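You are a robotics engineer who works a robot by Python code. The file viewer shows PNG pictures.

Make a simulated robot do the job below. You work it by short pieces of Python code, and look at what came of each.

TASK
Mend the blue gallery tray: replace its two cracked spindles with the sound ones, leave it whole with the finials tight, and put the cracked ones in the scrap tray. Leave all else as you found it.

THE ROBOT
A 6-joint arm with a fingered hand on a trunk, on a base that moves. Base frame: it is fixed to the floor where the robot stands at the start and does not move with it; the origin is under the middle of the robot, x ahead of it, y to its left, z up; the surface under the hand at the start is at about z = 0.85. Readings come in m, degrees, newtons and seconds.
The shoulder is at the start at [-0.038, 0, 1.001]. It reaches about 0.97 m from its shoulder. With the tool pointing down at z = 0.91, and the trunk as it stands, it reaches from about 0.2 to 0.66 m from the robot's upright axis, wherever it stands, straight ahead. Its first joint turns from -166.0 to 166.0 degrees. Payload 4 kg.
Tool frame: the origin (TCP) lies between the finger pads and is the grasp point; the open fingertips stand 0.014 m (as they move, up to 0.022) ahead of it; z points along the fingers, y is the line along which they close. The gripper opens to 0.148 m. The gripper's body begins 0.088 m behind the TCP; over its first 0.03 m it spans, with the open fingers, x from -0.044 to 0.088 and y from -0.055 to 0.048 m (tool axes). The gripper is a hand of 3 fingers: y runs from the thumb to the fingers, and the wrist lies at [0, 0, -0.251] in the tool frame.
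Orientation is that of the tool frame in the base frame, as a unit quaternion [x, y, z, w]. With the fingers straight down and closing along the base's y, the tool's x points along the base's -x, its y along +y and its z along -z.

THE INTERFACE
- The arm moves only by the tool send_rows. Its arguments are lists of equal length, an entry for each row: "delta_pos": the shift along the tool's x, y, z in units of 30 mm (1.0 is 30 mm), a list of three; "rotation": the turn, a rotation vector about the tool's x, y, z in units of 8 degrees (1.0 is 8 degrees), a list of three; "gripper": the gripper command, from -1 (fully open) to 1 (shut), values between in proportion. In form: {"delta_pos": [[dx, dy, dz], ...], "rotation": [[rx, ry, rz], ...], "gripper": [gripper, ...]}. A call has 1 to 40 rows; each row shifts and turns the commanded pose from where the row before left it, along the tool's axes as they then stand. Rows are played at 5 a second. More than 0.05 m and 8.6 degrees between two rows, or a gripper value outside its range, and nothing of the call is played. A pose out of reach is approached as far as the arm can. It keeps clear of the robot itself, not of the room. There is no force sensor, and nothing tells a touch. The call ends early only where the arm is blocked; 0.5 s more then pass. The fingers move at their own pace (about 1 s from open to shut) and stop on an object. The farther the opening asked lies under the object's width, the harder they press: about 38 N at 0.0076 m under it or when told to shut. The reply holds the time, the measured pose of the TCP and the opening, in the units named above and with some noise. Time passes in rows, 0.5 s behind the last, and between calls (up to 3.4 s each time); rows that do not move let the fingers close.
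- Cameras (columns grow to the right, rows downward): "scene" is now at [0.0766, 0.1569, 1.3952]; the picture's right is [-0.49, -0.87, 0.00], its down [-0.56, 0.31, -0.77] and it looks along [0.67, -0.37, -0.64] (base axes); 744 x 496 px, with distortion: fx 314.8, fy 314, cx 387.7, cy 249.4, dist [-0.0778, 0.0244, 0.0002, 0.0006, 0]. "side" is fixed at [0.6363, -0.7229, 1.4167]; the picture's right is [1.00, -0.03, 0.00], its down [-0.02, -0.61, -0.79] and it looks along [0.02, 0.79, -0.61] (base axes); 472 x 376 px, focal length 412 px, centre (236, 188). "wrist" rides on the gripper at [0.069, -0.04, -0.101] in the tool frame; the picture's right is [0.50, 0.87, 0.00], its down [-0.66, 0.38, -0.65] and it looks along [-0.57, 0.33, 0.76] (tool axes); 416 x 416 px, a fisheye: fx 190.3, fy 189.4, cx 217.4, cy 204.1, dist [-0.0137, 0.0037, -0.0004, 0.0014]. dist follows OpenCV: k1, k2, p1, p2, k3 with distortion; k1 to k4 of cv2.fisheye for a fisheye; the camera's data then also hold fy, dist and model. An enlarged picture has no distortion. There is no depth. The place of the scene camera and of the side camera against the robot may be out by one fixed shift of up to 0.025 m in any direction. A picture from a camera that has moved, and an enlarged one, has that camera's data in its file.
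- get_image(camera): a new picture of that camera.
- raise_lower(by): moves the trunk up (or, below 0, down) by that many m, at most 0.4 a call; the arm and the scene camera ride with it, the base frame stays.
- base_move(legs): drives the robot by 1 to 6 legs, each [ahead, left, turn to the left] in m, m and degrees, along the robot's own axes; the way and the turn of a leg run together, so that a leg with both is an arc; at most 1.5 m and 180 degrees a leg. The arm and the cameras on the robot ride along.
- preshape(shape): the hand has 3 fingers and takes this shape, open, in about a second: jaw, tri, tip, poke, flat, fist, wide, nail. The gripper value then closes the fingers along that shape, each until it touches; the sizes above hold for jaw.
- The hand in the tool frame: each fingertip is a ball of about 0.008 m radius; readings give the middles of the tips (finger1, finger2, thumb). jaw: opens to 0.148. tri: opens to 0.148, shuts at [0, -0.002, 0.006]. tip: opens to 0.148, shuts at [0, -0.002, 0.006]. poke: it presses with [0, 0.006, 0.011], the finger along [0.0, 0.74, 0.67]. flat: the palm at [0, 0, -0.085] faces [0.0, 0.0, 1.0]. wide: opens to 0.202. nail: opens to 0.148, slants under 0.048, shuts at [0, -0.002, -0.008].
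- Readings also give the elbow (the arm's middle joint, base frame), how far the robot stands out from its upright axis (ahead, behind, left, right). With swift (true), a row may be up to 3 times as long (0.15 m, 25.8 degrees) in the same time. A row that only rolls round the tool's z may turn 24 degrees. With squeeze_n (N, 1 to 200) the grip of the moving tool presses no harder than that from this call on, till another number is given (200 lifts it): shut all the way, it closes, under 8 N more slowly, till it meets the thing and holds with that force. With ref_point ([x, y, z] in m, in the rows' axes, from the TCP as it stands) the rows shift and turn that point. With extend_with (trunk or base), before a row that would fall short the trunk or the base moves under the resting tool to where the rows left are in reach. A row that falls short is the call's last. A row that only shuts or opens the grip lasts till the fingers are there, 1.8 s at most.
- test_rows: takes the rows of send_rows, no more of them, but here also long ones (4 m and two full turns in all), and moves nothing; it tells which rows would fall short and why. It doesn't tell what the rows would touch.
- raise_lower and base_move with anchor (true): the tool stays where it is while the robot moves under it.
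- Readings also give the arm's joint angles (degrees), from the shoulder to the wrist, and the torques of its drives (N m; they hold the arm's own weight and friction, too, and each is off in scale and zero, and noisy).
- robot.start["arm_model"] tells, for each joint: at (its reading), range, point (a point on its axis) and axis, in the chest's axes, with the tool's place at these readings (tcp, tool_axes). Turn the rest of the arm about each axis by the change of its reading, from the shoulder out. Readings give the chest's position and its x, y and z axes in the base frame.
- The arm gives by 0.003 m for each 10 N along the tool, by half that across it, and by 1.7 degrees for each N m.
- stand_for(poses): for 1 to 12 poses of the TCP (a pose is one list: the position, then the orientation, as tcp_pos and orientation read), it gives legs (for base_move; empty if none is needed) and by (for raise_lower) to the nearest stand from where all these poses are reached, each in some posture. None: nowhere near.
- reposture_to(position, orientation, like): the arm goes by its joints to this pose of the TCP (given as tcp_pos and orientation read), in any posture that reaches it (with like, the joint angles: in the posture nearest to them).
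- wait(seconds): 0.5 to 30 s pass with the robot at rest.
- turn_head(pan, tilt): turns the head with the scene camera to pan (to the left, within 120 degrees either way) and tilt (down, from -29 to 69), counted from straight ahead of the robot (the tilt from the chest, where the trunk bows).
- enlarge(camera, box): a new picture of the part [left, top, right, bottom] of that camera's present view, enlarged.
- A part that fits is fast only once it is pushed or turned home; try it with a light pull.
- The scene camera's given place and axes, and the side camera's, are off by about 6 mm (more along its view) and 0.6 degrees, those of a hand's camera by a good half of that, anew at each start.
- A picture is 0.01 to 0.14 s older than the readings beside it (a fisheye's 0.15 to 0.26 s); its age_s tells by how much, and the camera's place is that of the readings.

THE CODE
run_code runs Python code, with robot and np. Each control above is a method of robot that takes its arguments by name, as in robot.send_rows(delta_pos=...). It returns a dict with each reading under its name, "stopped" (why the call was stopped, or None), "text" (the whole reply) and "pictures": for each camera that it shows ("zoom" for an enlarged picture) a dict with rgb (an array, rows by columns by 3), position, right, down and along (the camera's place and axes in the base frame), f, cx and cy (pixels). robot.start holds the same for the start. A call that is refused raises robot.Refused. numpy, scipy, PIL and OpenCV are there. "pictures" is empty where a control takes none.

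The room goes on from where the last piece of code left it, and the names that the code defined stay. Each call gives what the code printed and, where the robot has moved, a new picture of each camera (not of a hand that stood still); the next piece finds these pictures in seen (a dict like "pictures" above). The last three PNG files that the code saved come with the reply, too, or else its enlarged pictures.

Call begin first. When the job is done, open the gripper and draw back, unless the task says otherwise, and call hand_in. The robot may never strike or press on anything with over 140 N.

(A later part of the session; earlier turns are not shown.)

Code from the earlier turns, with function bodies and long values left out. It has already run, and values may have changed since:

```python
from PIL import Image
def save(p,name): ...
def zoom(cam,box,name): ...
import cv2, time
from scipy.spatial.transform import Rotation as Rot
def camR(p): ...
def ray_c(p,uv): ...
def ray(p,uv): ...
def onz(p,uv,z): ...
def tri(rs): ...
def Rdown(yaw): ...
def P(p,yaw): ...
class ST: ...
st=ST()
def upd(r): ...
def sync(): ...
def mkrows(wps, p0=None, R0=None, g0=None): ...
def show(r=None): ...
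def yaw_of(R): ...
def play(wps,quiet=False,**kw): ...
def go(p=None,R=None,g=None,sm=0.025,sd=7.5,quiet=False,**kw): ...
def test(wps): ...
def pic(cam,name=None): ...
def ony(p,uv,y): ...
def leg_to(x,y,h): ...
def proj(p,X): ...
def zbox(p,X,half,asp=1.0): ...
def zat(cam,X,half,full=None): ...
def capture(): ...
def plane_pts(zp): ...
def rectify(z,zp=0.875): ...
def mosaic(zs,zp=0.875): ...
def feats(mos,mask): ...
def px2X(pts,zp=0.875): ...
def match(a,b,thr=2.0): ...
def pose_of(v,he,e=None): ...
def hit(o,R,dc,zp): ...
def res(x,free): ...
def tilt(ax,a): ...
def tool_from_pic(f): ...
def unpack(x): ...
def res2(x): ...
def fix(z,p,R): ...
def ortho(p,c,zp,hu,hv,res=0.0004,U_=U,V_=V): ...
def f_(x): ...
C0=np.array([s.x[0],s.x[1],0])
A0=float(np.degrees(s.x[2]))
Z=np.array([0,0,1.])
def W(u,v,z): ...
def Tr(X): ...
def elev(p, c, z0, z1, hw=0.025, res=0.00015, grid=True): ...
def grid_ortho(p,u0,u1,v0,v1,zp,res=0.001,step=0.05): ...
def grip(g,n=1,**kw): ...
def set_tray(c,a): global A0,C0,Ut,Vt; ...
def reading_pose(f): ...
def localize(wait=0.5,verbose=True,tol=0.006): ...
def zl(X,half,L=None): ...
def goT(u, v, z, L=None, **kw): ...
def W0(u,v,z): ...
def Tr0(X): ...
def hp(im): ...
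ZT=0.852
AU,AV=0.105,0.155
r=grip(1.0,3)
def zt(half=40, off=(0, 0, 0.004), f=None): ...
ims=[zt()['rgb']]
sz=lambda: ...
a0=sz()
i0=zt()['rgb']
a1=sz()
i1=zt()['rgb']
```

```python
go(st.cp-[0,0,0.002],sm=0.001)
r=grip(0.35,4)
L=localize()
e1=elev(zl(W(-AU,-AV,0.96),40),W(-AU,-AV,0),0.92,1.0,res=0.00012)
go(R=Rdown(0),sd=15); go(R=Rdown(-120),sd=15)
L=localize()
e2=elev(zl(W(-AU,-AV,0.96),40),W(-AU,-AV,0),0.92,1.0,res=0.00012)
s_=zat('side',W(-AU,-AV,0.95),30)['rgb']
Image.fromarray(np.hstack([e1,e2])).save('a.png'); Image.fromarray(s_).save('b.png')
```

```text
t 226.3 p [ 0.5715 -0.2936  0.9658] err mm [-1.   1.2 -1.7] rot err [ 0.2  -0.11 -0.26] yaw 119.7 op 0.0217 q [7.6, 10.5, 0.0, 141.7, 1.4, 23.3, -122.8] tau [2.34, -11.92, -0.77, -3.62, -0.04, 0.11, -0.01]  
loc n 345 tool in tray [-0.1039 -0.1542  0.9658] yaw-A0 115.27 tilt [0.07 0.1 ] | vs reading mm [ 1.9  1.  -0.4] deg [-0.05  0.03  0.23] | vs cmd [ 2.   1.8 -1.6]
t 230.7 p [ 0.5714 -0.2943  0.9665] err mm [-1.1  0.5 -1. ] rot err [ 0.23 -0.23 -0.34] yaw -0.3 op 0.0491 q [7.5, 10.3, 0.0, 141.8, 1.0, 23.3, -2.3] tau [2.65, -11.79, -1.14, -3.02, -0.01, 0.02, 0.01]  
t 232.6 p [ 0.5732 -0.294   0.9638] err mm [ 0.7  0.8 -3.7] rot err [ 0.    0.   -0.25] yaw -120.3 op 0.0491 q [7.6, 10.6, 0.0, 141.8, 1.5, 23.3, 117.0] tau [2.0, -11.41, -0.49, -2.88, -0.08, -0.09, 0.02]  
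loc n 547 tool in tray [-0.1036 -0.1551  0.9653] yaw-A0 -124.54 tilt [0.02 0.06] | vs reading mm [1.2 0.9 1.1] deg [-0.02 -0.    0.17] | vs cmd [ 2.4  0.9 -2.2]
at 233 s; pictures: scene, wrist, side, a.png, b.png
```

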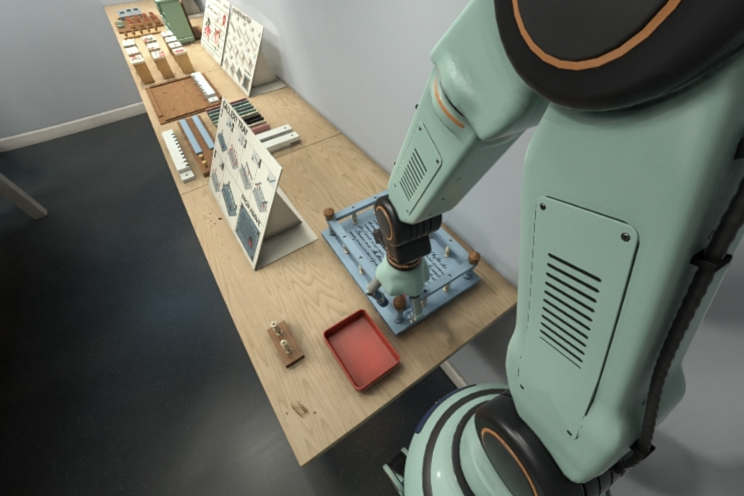

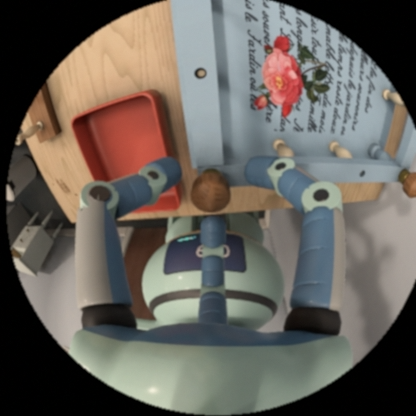

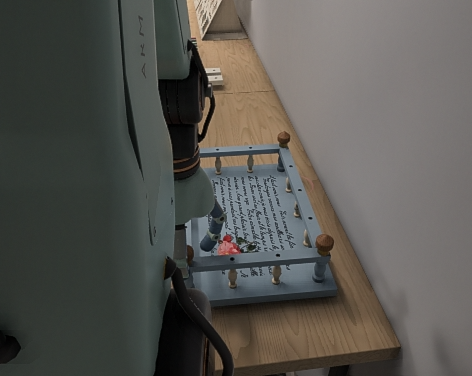

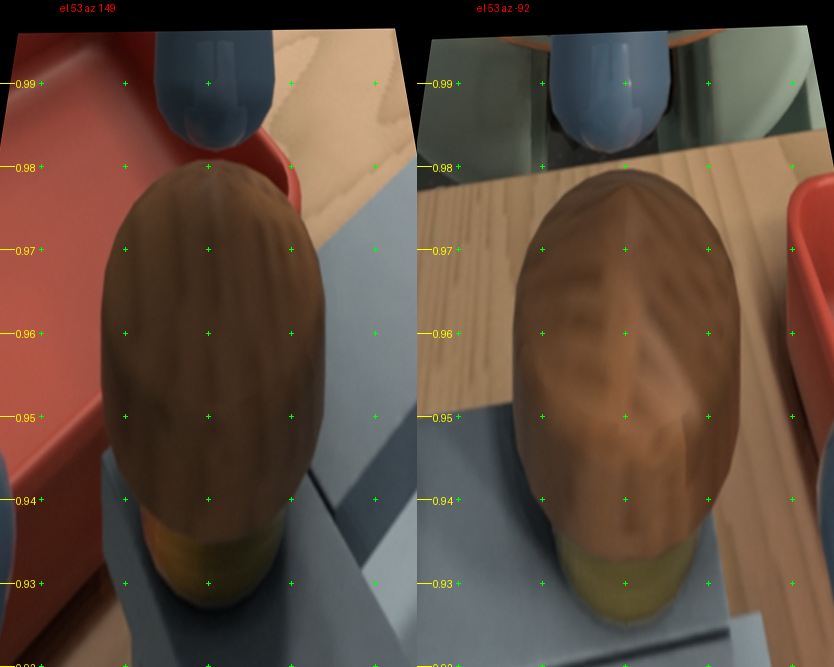

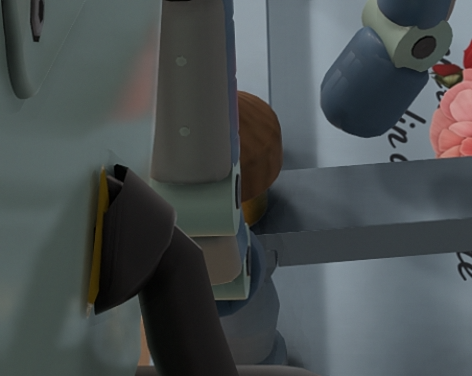

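```python
def unscrew_stroke(u,v,y0,y1,zg,rise=None,pull=0.003):
    # hand is open and round the finial at yaw y0
    L=localize(verbose=False)
    goT(u,v,zg,sm=0.004,quiet=True)
    grip(1.0,1,squeeze_n=15); r=grip(1.0,2)
    L0=localize(verbose=False)
    rise=(y1-y0)/360*0.0014 if rise is None else rise
    p=st.cp.copy(); n=int(np.ceil(abs(y1-y0)/90))
    play([(p+Z*rise*(i+1)/n,Rdown(y0+(y1-y0)*(i+1)/n),None,0.01,8) for i in range(n)],quiet=True)
    L1=localize(verbose=False); i1=zt()['rgb']
    go(st.cp+Z*pull,sm=0.001,quiet=True)
    L2=localize(verbose=False); i2=zt()['rgb']
    print('op',r['opening'],st.op,'gripped',np.round(L0['t'],4),'turned',np.round(L1['t'],4),'pulled',np.round(L2['t'],4),'tray dyaw %.2f'%np.degrees(-L2['d'][5]),'d',np.round(L2['d'][:3]*1000,1))
    return L2['t'][2]-L1['t'][2],np.hstack([i1,i2])
def wind_back(y1,y0,pull=0.003):
    go(st.cp-Z*pull*0.8,sm=0.0015,quiet=True); grip(0.35,4)
    n=int(np.ceil(abs(y1-y0)/90))
    play([(None,Rdown(y1+(y0-y1)*(i+1)/n),None,0.01,15) for i in range(n)],quiet=True)
go(R=Rdown(-150),sd=15)
dz,im=unscrew_stroke(-AU+0.0003,-AV+0.0005,-150,150,0.9655); print(dz); Image.fromarray(im).save('a.png')
```

```text
t 233.9 p [ 0.5727 -0.2938  0.9639] err mm [ 0.2  1.  -3.6] rot err [ 0.    0.   -0.09] yaw -150.1 op 0.0491 q [7.6, 10.6, 0.0, 141.7, 1.5, 23.3, 147.1] tau [2.39, -11.59, -1.22, -2.93, -0.04, -0.09, 0.05]  
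op 0.0229 0.0231 gripped [-0.1043 -0.1545  0.9653] turned [-0.1048 -0.1552  0.9661] pulled [-0.1048 -0.1551  0.9667] tray dyaw -0.18 d [ 2.1 -0.3 -0.7]
0.0006125286667744145
at 248 s; pictures: scene, wrist, side, a.png
```

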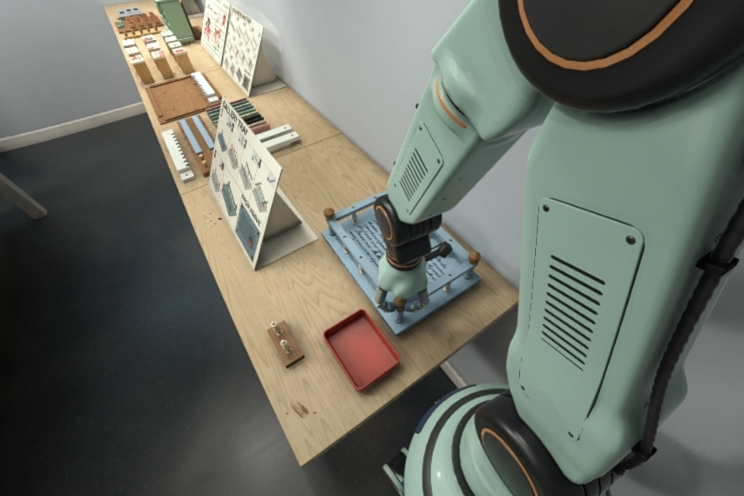

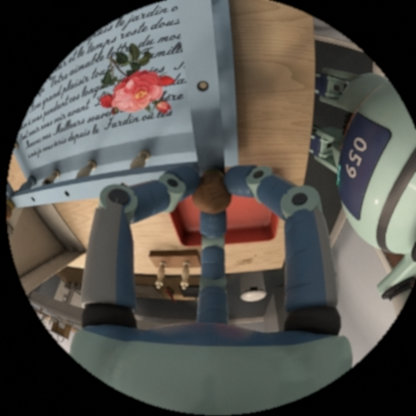

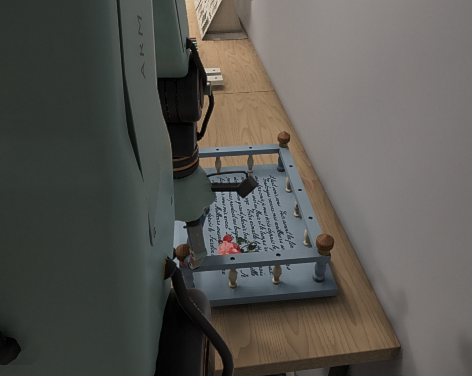

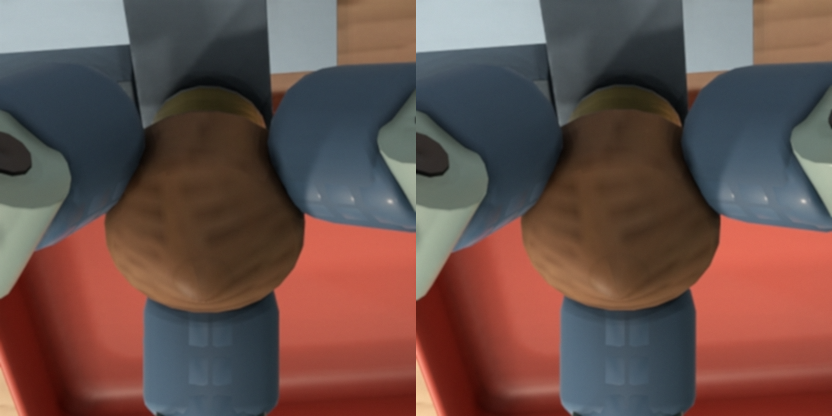

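```python
tot=540; ims=[]
for k in range(2):
    wind_back(150,-150)
    dz,im=unscrew_stroke(-AU+0.0003,-AV+0.0003,-150,150,0.9648+tot/360*0.0013); tot+=300; print(tot,dz); ims.append(im)
    if dz>0.0014: break
Image.fromarray(np.vstack(ims)).save('a.png')
```

```text
op 0.022 0.0228 gripped [-0.1058 -0.1539  0.9667] turned [-0.1056 -0.154   0.9672] pulled [-0.1055 -0.1537  0.9676] tray dyaw -0.08 d [0.6 0.1 0.2]
840 0.0004385134150329817
op 0.0242 0.0249 gripped [-0.1046 -0.1542  0.9678] turned [-0.1062 -0.1545  0.9685] pulled [-0.1055 -0.1542  0.9705] tray dyaw -0.13 d [0.7 1.1 0.7]
1140 0.0019526717618434386
at 289 s; pictures: scene, wrist, side, a.png
```

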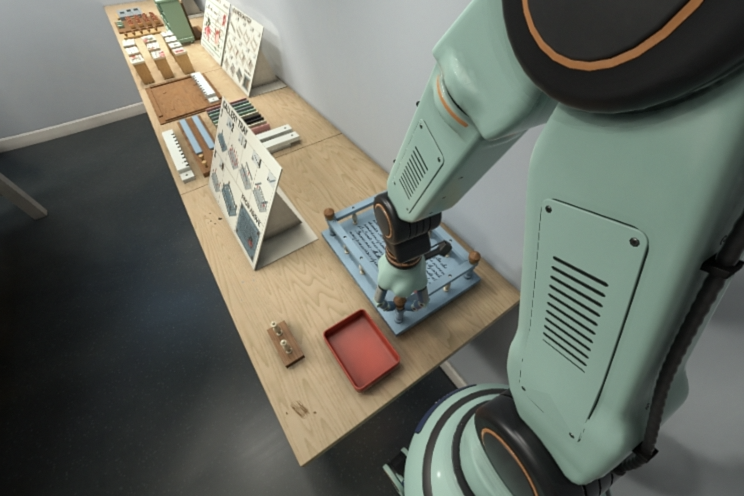

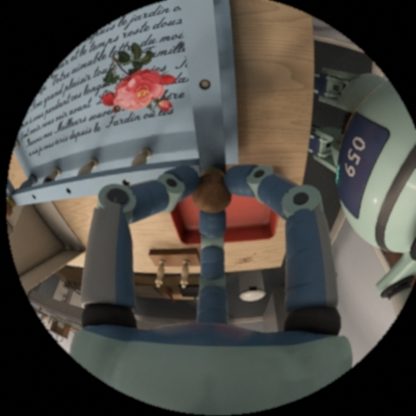

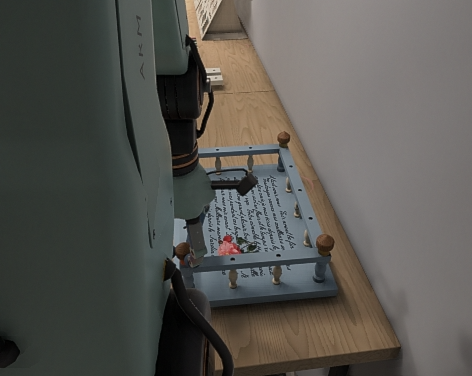

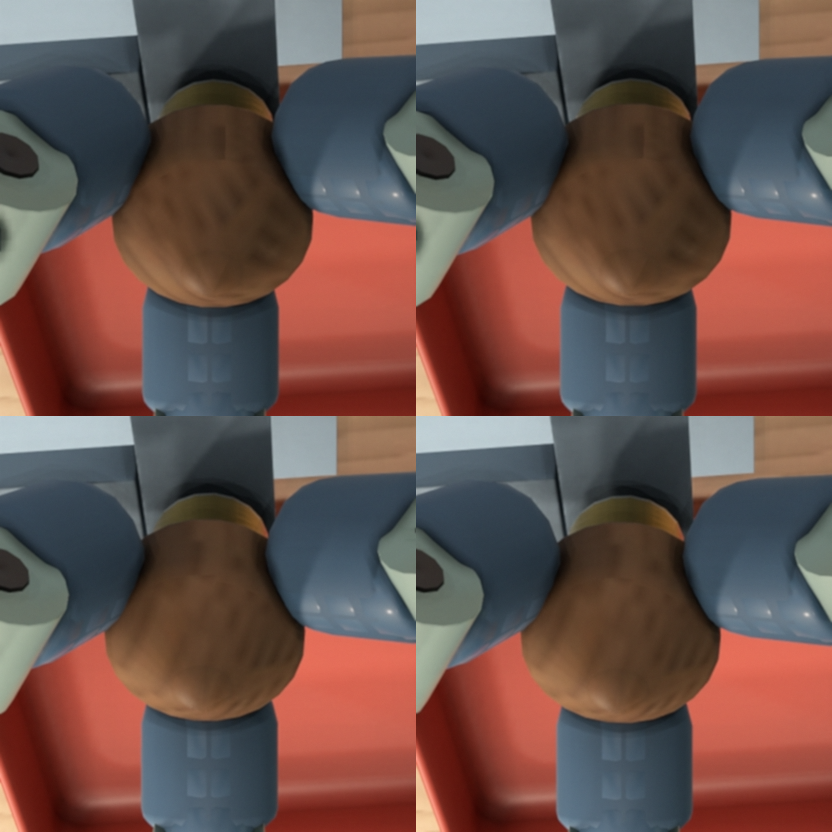

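```python
ims=[]
for k in range(4):
    z0=st.L['t'][2]
    go(st.cp+Z*0.004,sm=0.001,quiet=True); L=localize(); ims.append(zt()['rgb'])
    if L['t'][2]-z0<0.002: print('not rising'); break
Image.fromarray(np.hstack(ims)).save('a.png')
```

```text
loc n 674 tool in tray [-0.1055 -0.1543  0.9752] yaw-A0 145.35 tilt [0.23 0.05] | vs reading mm [0.6 1.1 0.2] deg [0.   0.   0.12] | vs cmd [ 1.3  0.8 -4.5]
loc n 672 tool in tray [-0.1066 -0.1536  0.9794] yaw-A0 145.37 tilt [0.19 0.04] | vs reading mm [0.6 1.  1.3] deg [0.02 0.06 0.15] | vs cmd [ 0.2  1.4 -4.3]
loc n 687 tool in tray [-0.1051 -0.1534  0.9838] yaw-A0 145.37 tilt [0.16 0.05] | vs reading mm [1.4 2.1 0.3] deg [0.05 0.01 0.11] | vs cmd [ 1.7  1.8 -3.9]
loc n 661 tool in tray [-0.1052 -0.1534  0.9862] yaw-A0 145.36 tilt [0.19 0.02] | vs reading mm [0.2 0.6 1. ] deg [-0.02  0.    0.11] | vs cmd [ 1.5  1.7 -5.5]
at 296 s; pictures: scene, wrist, side, a.png
```

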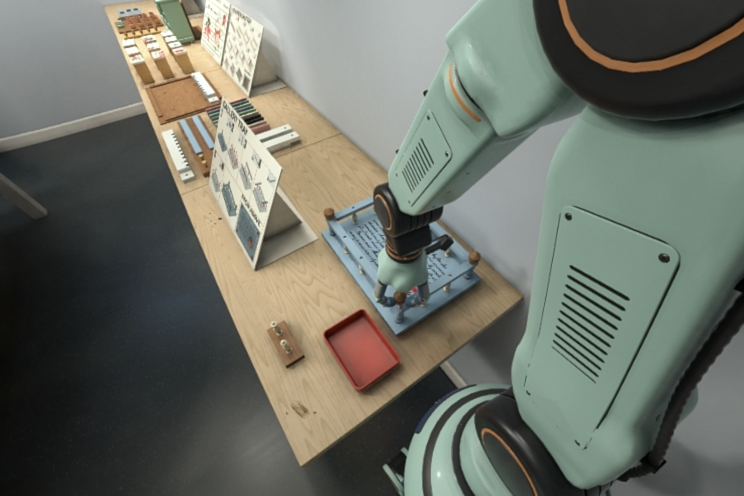

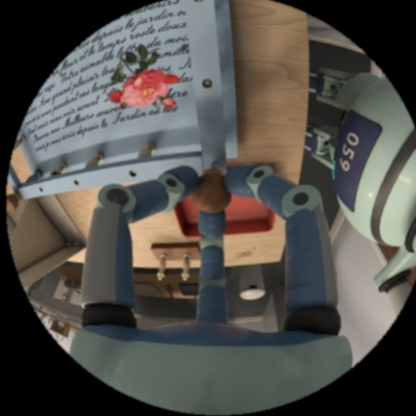

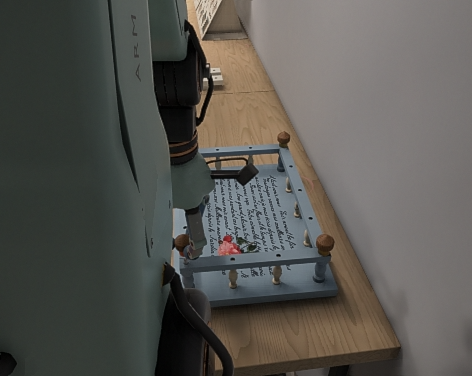

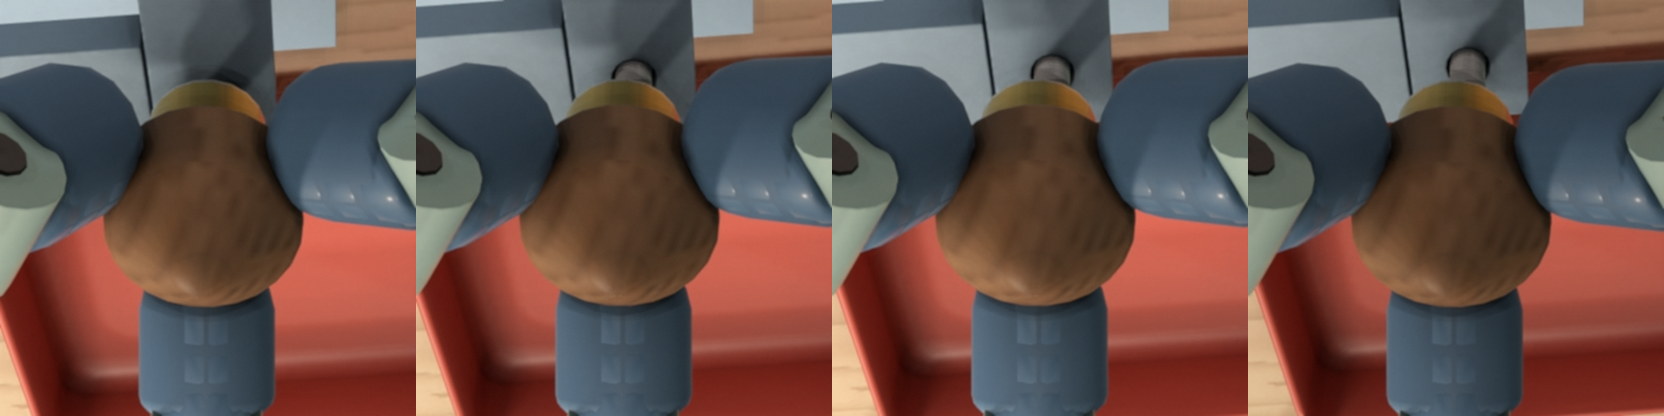

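```python
def meas():
    f=pic('wrist'); p,R=reading_pose(f); st.M=dict(p=p,R=R,f=f,ff=fix(f,p,R),cp=st.cp.copy(),cR=st.cR); return st.M
def goM(X,**kw):
    M=meas(); return go(np.array(X)-(M['p']-M['cp']),**kw)
def toolview(z0=-0.04,z1=0.025,half=45,res=0.0001):
    # close-up in the hand's own frame (as if the tool stood upright at the origin)
    f=pic('wrist'); R=Rdown(0); ff=fix(f,np.zeros(3),R)
    z=robot.enlarge(camera='wrist',box=zbox(ff,(0,0,(z0+z1)/2),half))['pictures']['zoom']; z['full']=f
    return elev(fix(z,np.zeros(3),R),(0,0,0),z0,z1,res=res)
go(st.cp+Z*0.04,sm=0.008)
PARK={2:W0(-0.32,-0.035,ZT),1:W0(-0.25,-0.04,ZT),3:W0(-0.32,0.04,ZT),0:W0(-0.25,0.035,ZT)}
YP=5
go(PARK[2]*[1,1,0]+1.02*Z,Rdown(YP),sm=0.02)
go(PARK[2]+Z*0.06,sm=0.015)
goM(PARK[2]+Z*0.035,sm=0.005); M=meas(); print(M['p']-PARK[2])
Image.fromarray(toolview()).save('a.png')
save(zat('scene',M['p'],25),'b.png')
```

```text
t 297.0 p [ 0.5726 -0.2953  1.0282] err mm [ 1.  -1.2 -3.5] rot err [ 0.05 -0.25 -0.02] yaw 150.0 op 0.025 q [7.6, 0.4, 0.0, 139.1, 0.7, 36.1, -152.4] tau [2.73, -9.27, -0.91, -4.13, 0.06, 0.05, 0.02]  
t 301.4 p [ 0.3943 -0.1867  1.0144] err mm [-1.4  0.7 -5.6] rot err [ 0.01 -0.23  0.04] yaw 5.0 op 0.0239 q [-16.9, 19.3, 0.0, 114.0, -2.1, 42.6, 19.3] tau [2.49, -16.43, -1.2, -4.67, 0.06, -0.04, -0.05]  
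t 303.4 p [ 0.3962 -0.1878  0.9063] err mm [ 0.5 -0.4 -5.7] rot err [ 0.   -0.11  0.16] yaw 5.2 op 0.0239 q [-16.4, 31.9, 0.0, 116.5, -2.9, 27.6, 19.7] tau [1.87, -18.7, -1.06, -3.36, 0.0, -0.04, 0.03]  
t 304.5 p [ 0.3952 -0.1878  0.887 ] err mm [ 0.2 -0.6 -5.2] rot err [ 0.   -0.11  0.16] yaw 5.2 op 0.0239 q [-16.6, 34.3, 0.0, 116.3, -3.2, 25.2, 20.2] tau [2.19, -19.32, -0.78, -3.09, 0.02, -0.08, 0.07]  
[-0.0001 -0.0006  0.0353]
at 305 s; pictures: scene, wrist, side, a.png, b.png
```

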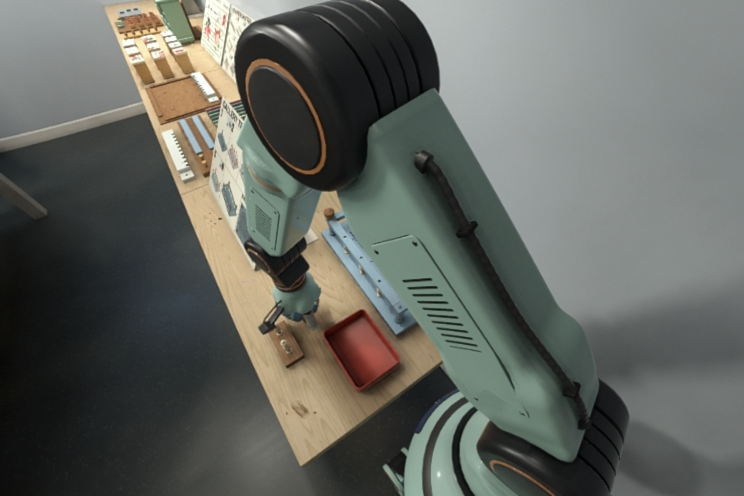

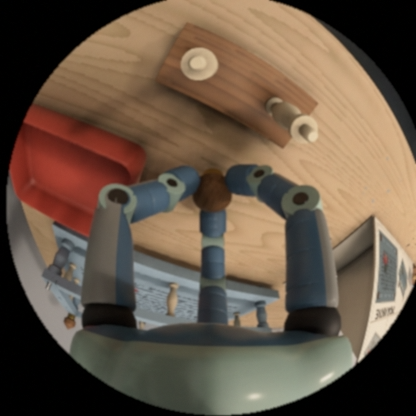

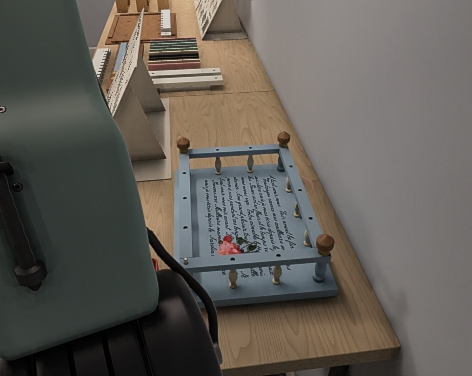

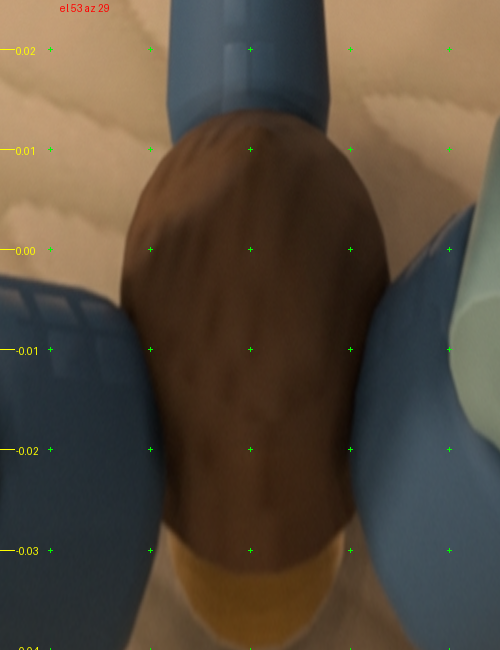

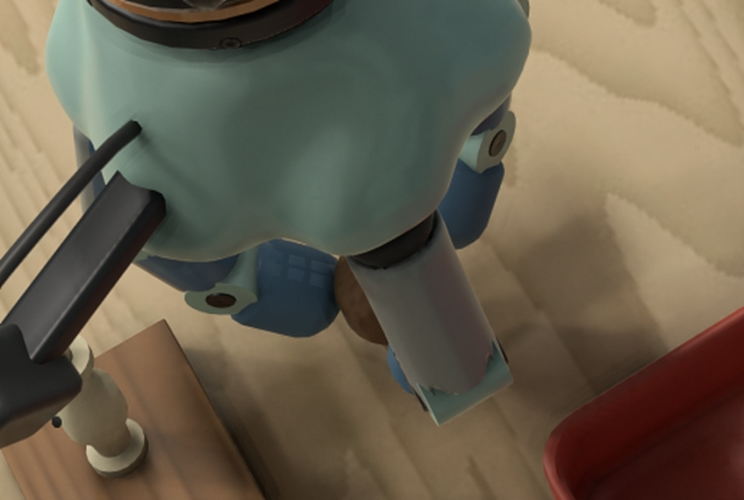

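```python
def rebase(M=None):
    M=M or meas(); st.cp=st.cp+(M['p']-M['cp']); M['cp']=M['p'].copy()
rebase()
go(PARK[2]+Z*0.028,sm=0.003,quiet=True)
ims=[]
for k in range(5):
    go(st.cp-Z*0.001,sm=0.001,quiet=True); M=meas(); print(round(st.cp[2],4),round(M['p'][2],4),st.r['joint torques']); ims.append(zt(f=M['f'])['rgb'])
Image.fromarray(np.hstack([ims[0],ims[2],ims[4]])).save('a.png')
```

```text
0.879 0.8781 [2.04, -19.09, -0.83, -3.47, -0.04, -0.02, 0.1]
0.878 0.8774 [1.98, -18.92, -0.75, -3.6, -0.03, -0.03, 0.06]
0.877 0.876 [2.05, -19.53, -1.13, -3.64, 0.01, -0.03, 0.05]
0.876 0.8758 [1.82, -19.24, -0.95, -2.78, -0.05, -0.05, 0.07]
0.875 0.8749 [1.9, -18.66, -1.03, -3.09, -0.08, 0.09, 0.09]
at 308 s; pictures: scene, wrist, side, a.png
```

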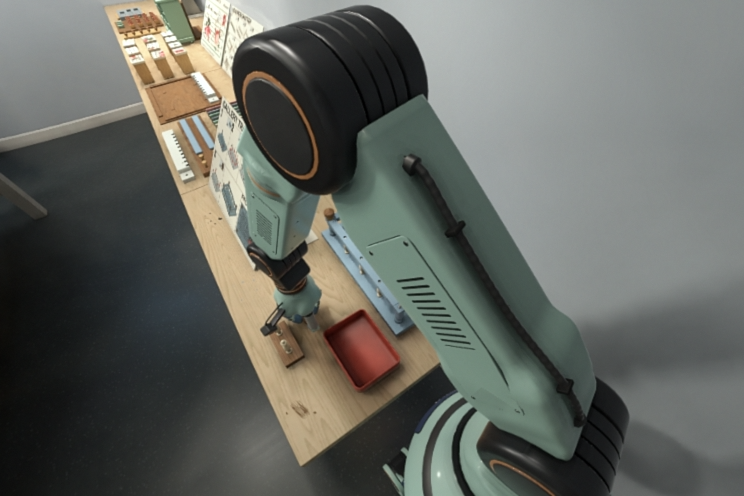

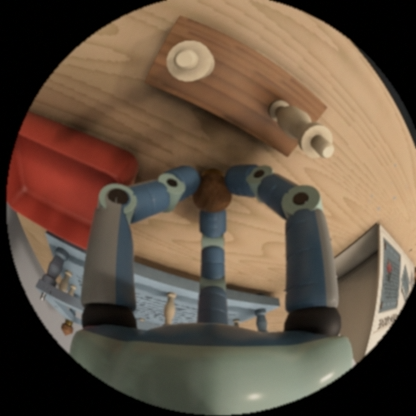

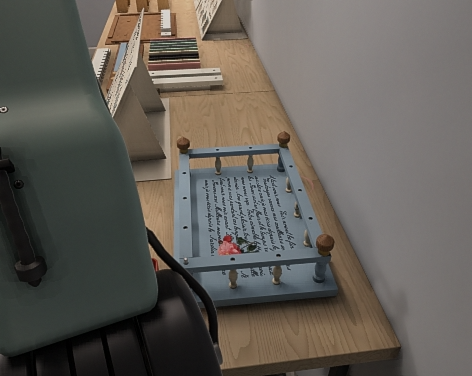

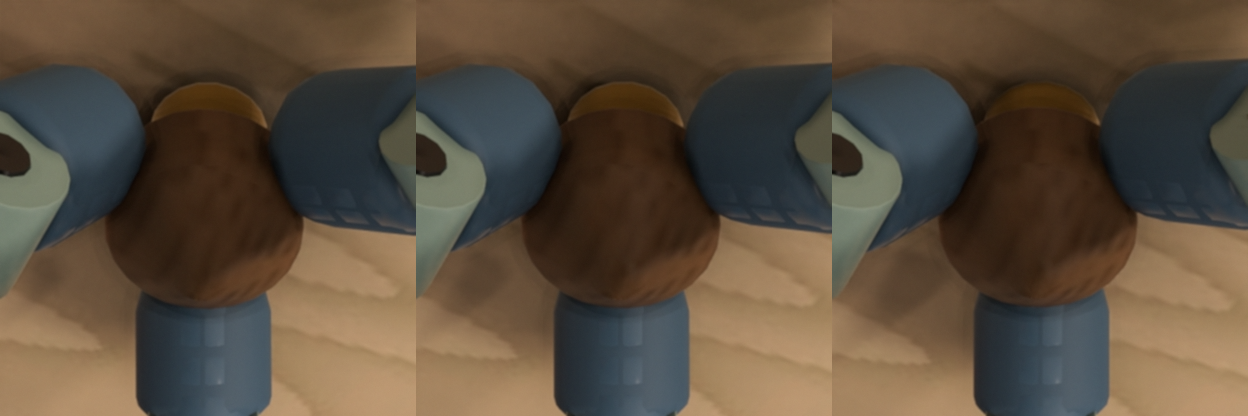

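```python
ims=[]
for k in range(2):
    go(st.cp-Z*0.001,sm=0.001,quiet=True); M=meas(); print(round(st.cp[2],4),round(M['p'][2],4),st.r['joint torques']); ims.append(zt(f=M['f'])['rgb'])
Image.fromarray(np.hstack(ims)).save('a.png')
```

```text
0.874 0.8752 [2.0, -17.58, -0.88, -2.73, -0.07, -0.24, 0.01]
0.873 0.8751 [1.96, -17.56, -1.06, -2.41, -0.1, -0.18, 0.08]
at 309 s; pictures: scene, wrist, side, a.png
```

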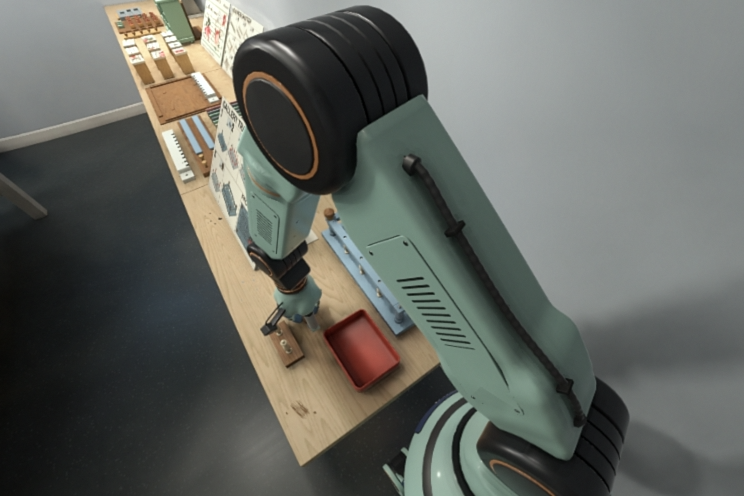

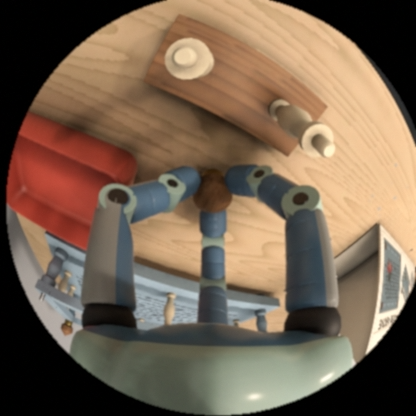

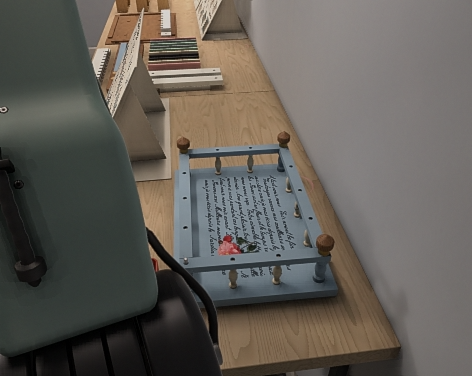

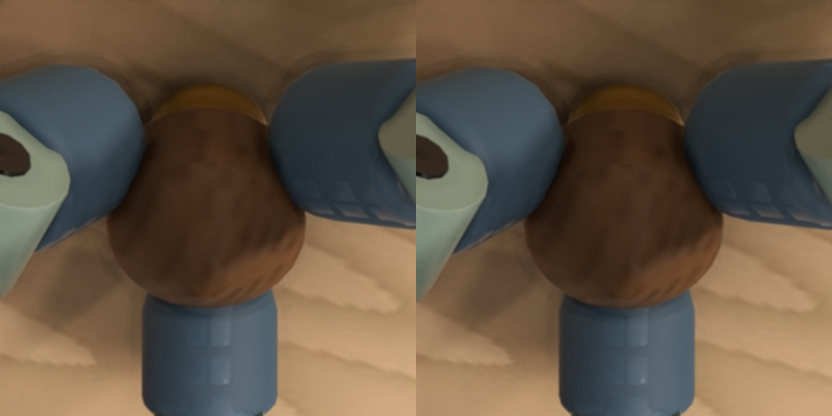

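```python
def open_slow(gs):
    r=upd(robot.send_rows(delta_pos=[[0,0,0]]*len(gs),rotation=[[0,0,0]]*len(gs),gripper=[float(g) for g in gs])); st.g=float(gs[-1]); return r
go(st.cp+Z*0.001,sm=0.001,quiet=True)
open_slow([0.72,0.66,0.6,0.55,0.5,0.45,0.4,0.4])
M=meas(); PARKP={2:M['p'].copy()}; i1=zt(f=M['f'])['rgb']; print(M['p'])
go(st.cp+Z*0.03,sm=0.006,quiet=True); i2=zt(off=(0,0,0.03))['rgb']
go(st.cp*[1,1,0]+Z*1.03,sm=0.02)
Image.fromarray(np.hstack([i1,i2])).save('a.png')
```

```text
[ 0.3952 -0.1855  0.8745]
t 315.0 p [ 0.3955 -0.189   1.03  ] err mm [-0.2 -1.6  0. ] rot err [ 0.23 -0.1   0.16] yaw 5.2 op 0.0455 q [-16.9, 17.5, 0.0, 113.7, -2.0, 44.5, 18.9] tau [1.9, -14.95, -1.05, -5.29, -0.01, 0.08, 0.08]
at 315 s; pictures: scene, wrist, side, a.png
```

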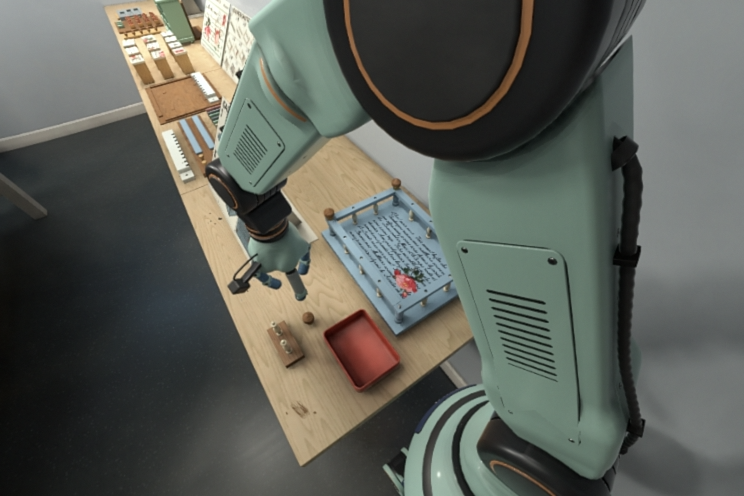

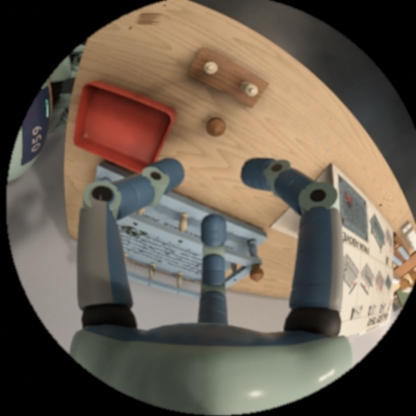

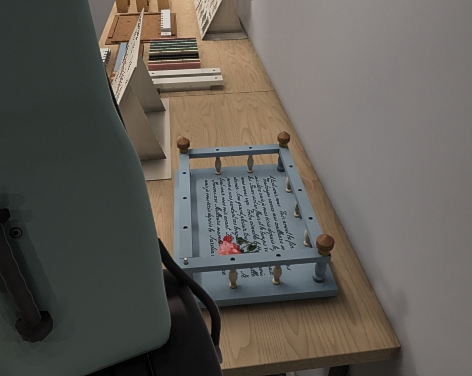

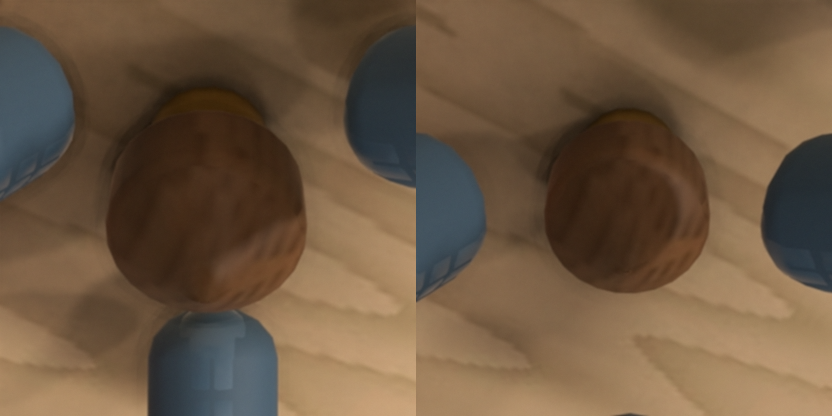

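```python
ZT=0.8505
go(W(0.0,-0.10,1.04),Rdown(-24),g=0.38)
L=localize(); tr=[L['tray']]
go(W(AU-0.03,-AV,1.02),sm=0.015)
L=localize(); tr.append(L['tray'])
print(tr,C0,A0)
set_tray(np.mean([t[0] for t in tr],0),np.mean([t[1] for t in tr]))
print(st.r['text'])
zz=zl(W(AU,-AV,0.90),80); Image.fromarray(grid_ortho(L['ff'],0.0,0.3,-0.35,0.05,ZT,res=0.0005,step=0.02)).save('a.png')
```

```text
t 317.8 p [ 0.6728 -0.2282  1.0394] err mm [-0.7  2.1 -0.6] rot err [ 0.14  0.09 -0.01] yaw -24.0 op 0.047 q [22.8, 9.7, 0.0, 124.0, 2.7, 42.3, 5.1] tau [2.39, -12.42, -1.11, -5.24, 0.0, 0.04, 0.01]  
loc n 1032 tool in tray [ 0.0007 -0.0964  1.0401] yaw-A0 -28.72 tilt [0.04 0.07] | vs reading mm [0.3 1.3 0.1] deg [0.03 0.01 0.08] | vs cmd [0.4 3.6 0.1]
t 320.0 p [ 0.7525 -0.277   1.0194] err mm [-0.3  1.9 -0.6] rot err [ 0.25  0.06 -0.01] yaw -24.0 op 0.047 q [37.0, 11.1, 0.0, 127.6, 4.4, 37.9, -10.6] tau [2.43, -13.21, -1.13, -4.54, -0.04, -0.02, 0.04]  
loc n 786 tool in tray [ 0.0752 -0.1515  1.0185] yaw-A0 -28.75 tilt [0.1  0.13] | vs reading mm [ 0.1  1.6 -0.4] deg [ 0.08 -0.03  0.05] | vs cmd [-0.1  3.5 -1.5]
[(array([ 0.665, -0.132]), np.float64(4.709943116466943)), (array([ 0.6652, -0.1322]), np.float64(4.741708231609756))] [ 0.6651 -0.1307  0.    ] 4.788478940434266
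clock: 320.5
tcp_pos: [0.7521, -0.277, 1.0195]
orientation: [0.208, 0.978, 0.001, 0.0]
opening: 0.047
shape: jaw
fingertips: [[0.0268, 0.0164, 0.0063], [-0.0274, 0.0148, 0.0056], [0.0001, -0.0312, 0.0061]]
joint angles: [36.9, 11.1, 0.0, 127.6, 4.2, 37.9, -10.3]
joint torques: [2.34, -12.79, -1.35, -4.24, -0.04, 0.02, 0.05]
elbow: [0.6167, -0.4768, 1.5191]
trunk travel left (down, up): [-0.313, 0.004]
robot x, y, heading: [0.5632, -0.5855, 95.8]
stands out: [0.359, 0.26, 0.356, 0.289]
chest position: [0.5677, -0.6298, 1.1684]
chest axes: [[-0.1012, 0.992, -0.0756], [-0.9948, -0.1015, 0.0], [-0.0077, 0.0752, 0.9971]]
head pan, tilt: [-35.0, 52.1]
at 321 s; pictures: scene, wrist, side, a.png
```

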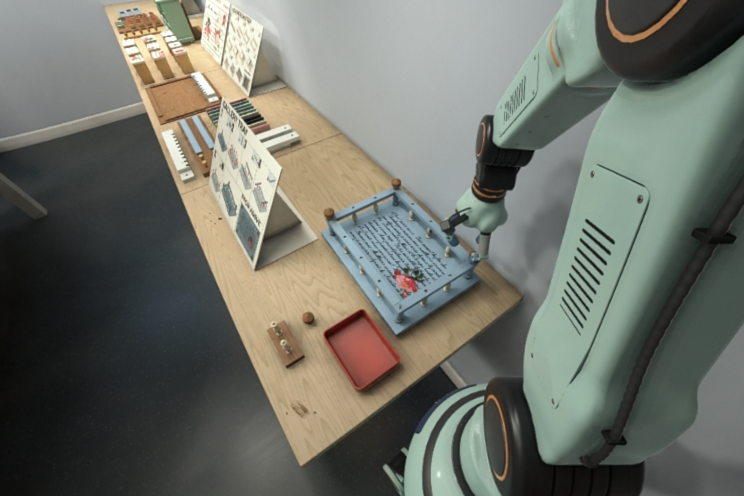

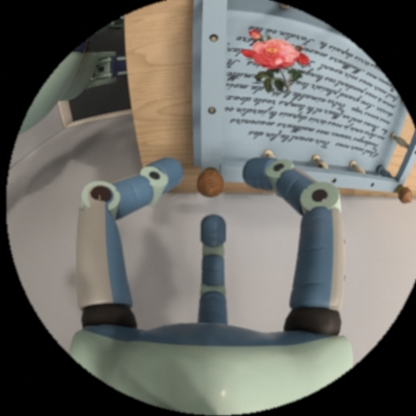

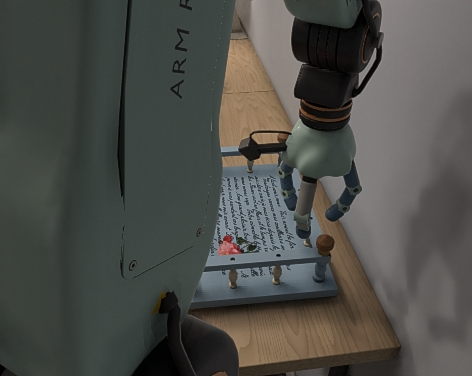

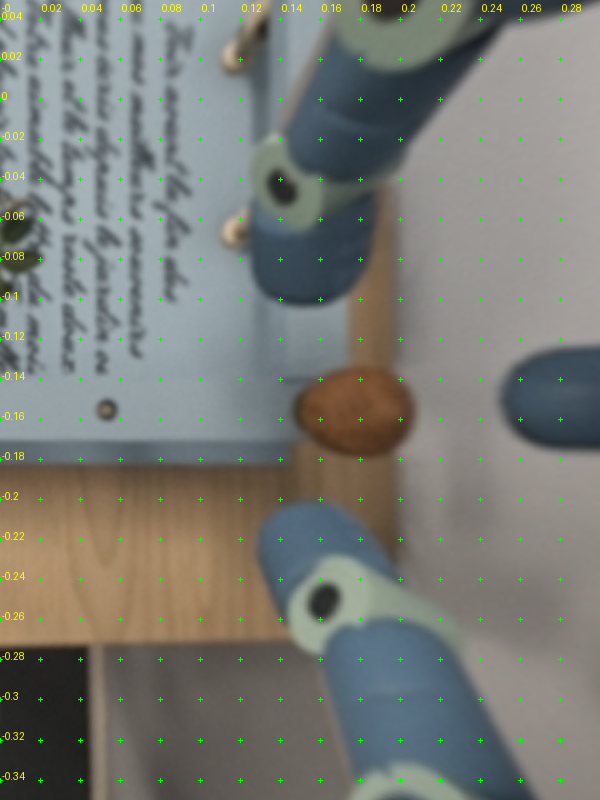

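```python
rebase()
go(R=Rdown(85),sd=15); print(st.r['stands out'])
go(R=Rdown(-24),sd=15); go(R=Rdown(-135),sd=15); print(st.r['stands out'])
L=localize()
goT(AU,-AV,1.0,sm=0.01); print(st.r['stands out'])
L=localize()
goT(AU,-AV,0.9645,sm=0.008)
L=localize(); e=elev(zl(W(AU,-AV,0.96),40),W(AU,-AV,0),0.92,1.0,res=0.00012); Image.fromarray(e).save('b.png')
dz,im=unscrew_stroke(AU,-AV,-135,85,0.9645); print(dz,st.r['stands out']); Image.fromarray(im).save('a.png')
```

```text
t 322.5 p [ 0.7514 -0.2779  1.0204] err mm [-1.2 -0.9  1.5] rot err [0.25 0.07 0.06] yaw 85.1 op 0.047 q [37.2, 10.6, 0.0, 127.8, 4.6, 37.9, -119.9] tau [2.85, -12.54, -1.19, -4.24, 0.06, 0.05, 0.03]  
[0.361, 0.26, 0.356, 0.292]
t 324.5 p [ 0.753  -0.2788  1.0193] err mm [ 0.4 -1.8  0.4] rot err [ 0.18 -0.27 -0.37] yaw -24.4 op 0.047 q [37.0, 10.9, 0.0, 127.8, 4.0, 37.8, -9.9] tau [2.78, -12.66, -1.2, -4.8, 0.03, 0.04, 0.06]  
t 326.5 p [ 0.7533 -0.278   1.0197] err mm [ 0.7 -1.   0.8] rot err [-0.02 -0.26 -0.33] yaw -135.3 op 0.047 q [37.0, 10.9, 0.0, 127.7, 4.0, 38.1, 101.0] tau [2.47, -12.61, -1.04, -4.86, -0.06, -0.11, 0.02]  
[0.395, 0.26, 0.356, 0.291]
loc n 774 tool in tray [ 0.0755 -0.1529  1.0197] yaw-A0 -139.69 tilt [ 0.17 -0.05] | vs reading mm [-0.3 -0.6  0.2] deg [-0.04 -0.06  0.01] | vs cmd [ 0.3 -1.3  0.8]
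t 328.2 p [ 0.7819 -0.2788  0.9991] err mm [-0.3 -2.1 -0.1] rot err [ 0.04 -0.11  0.03] yaw -135.0 op 0.047 q [40.7, 15.4, 0.0, 125.7, 4.6, 35.7, 96.4] tau [2.11, -13.25, -0.84, -4.61, -0.05, -0.11, 0.05]  
[0.392, 0.26, 0.356, 0.32]
loc n 759 tool in tray [ 0.1054 -0.1552  0.9992] yaw-A0 -139.62 tilt [ 0.13 -0.07] | vs reading mm [ 0.3 -0.2  0.3] deg [-0.06  0.02  0.09] | vs cmd [ 0.7 -1.4 -0. ]
t 330.0 p [ 0.7816 -0.2786  0.965 ] err mm [-0.2 -2.1  0.5] rot err [-0.06 -0.15  0.03] yaw -135.0 op 0.047 q [40.3, 19.7, 0.0, 126.7, 5.2, 30.3, 96.1] tau [3.16, -13.98, -0.86, -3.53, 0.14, -0.1, 0.02]  
loc n 518 tool in tray [ 0.1045 -0.1547  0.9659] yaw-A0 -139.62 tilt [ 0.15 -0.05] | vs reading mm [0.7 0.7 0.9] deg [-0.03 -0.04  0.05] | vs cmd [ 0.2 -1.2  1.4]
op 0.0246 0.0235 gripped [ 0.1055 -0.1554  0.9636] turned [ 0.1031 -0.1531  0.9643] pulled [ 0.1032 -0.1533  0.9647] tray dyaw 0.09 d [-2.2  1.5  0.4]
0.00038320164430560855 [0.349, 0.26, 0.356, 0.314]
at 343 s; pictures: scene, wrist, side, b.png, a.png
```

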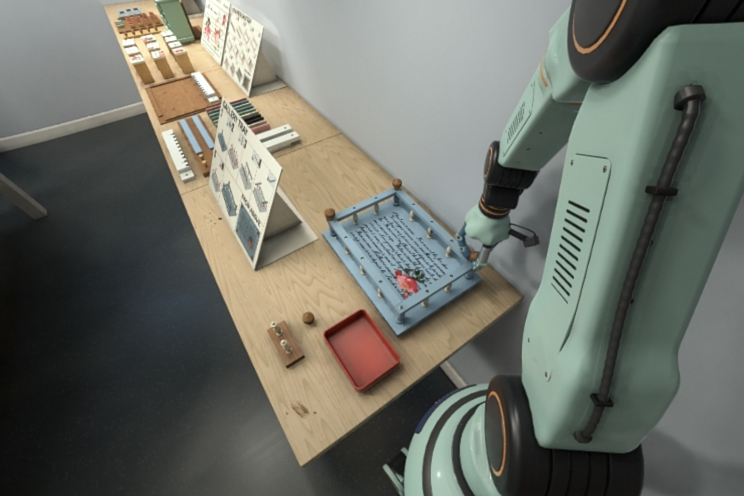

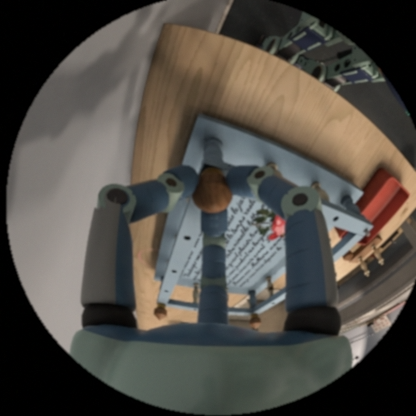

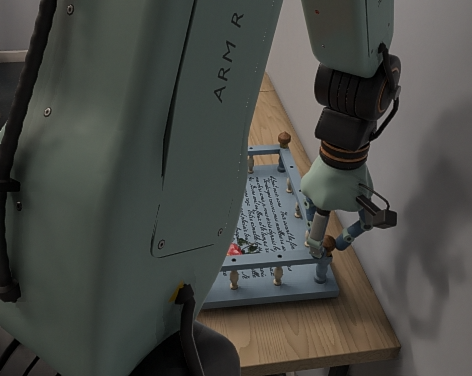

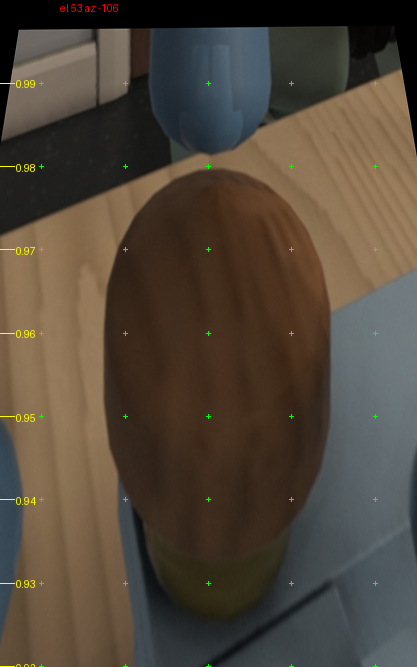

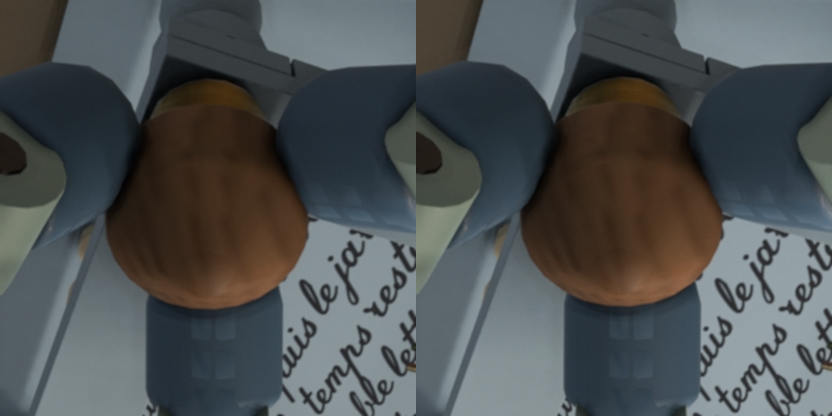

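```python
def unscrew_rest(u,v,y0,y1,tot,maxn=6):
    ims=[]
    for k in range(maxn):
        wind_back(y1,y0)
        dz,im=unscrew_stroke(u,v,y0,y1,0.9648+tot/360*0.0012); tot+=y1-y0; print(tot,round(dz,4)); ims.append(cv2.resize(im,(416,208)))
        if dz>0.0014 and tot>800: break
    Image.fromarray(np.vstack(ims)).save('a.png'); return tot,dz
tot,dz=unscrew_rest(0.1042,-0.1543,-135,85,220,4)
```

```text
op 0.0238 0.0231 gripped [ 0.1036 -0.154   0.9649] turned [ 0.1042 -0.1544  0.9653] pulled [ 0.1047 -0.1541  0.9661] tray dyaw -0.20 d [-0.7  1.4 -0. ]
440 0.0008
op 0.0223 0.0221 gripped [ 0.1037 -0.154   0.9659] turned [ 0.105  -0.1541  0.9662] pulled [ 0.1048 -0.154   0.9668] tray dyaw -0.07 d [-1.2  1.5 -0.1]
660 0.0005
op 0.0239 0.0234 gripped [ 0.1035 -0.1543  0.9669] turned [ 0.1044 -0.1546  0.9674] pulled [ 0.105  -0.1541  0.9679] tray dyaw -0.18 d [-0.8  1.6 -0.2]
880 0.0005
op 0.0236 0.0246 gripped [ 0.1054 -0.155   0.9669] turned [ 0.1038 -0.1544  0.9673] pulled [ 0.1032 -0.1546  0.9702] tray dyaw 0.01 d [-3.   3.7  0.4]
1100 0.0029
at 415 s; pictures: scene, wrist, side, a.png
```

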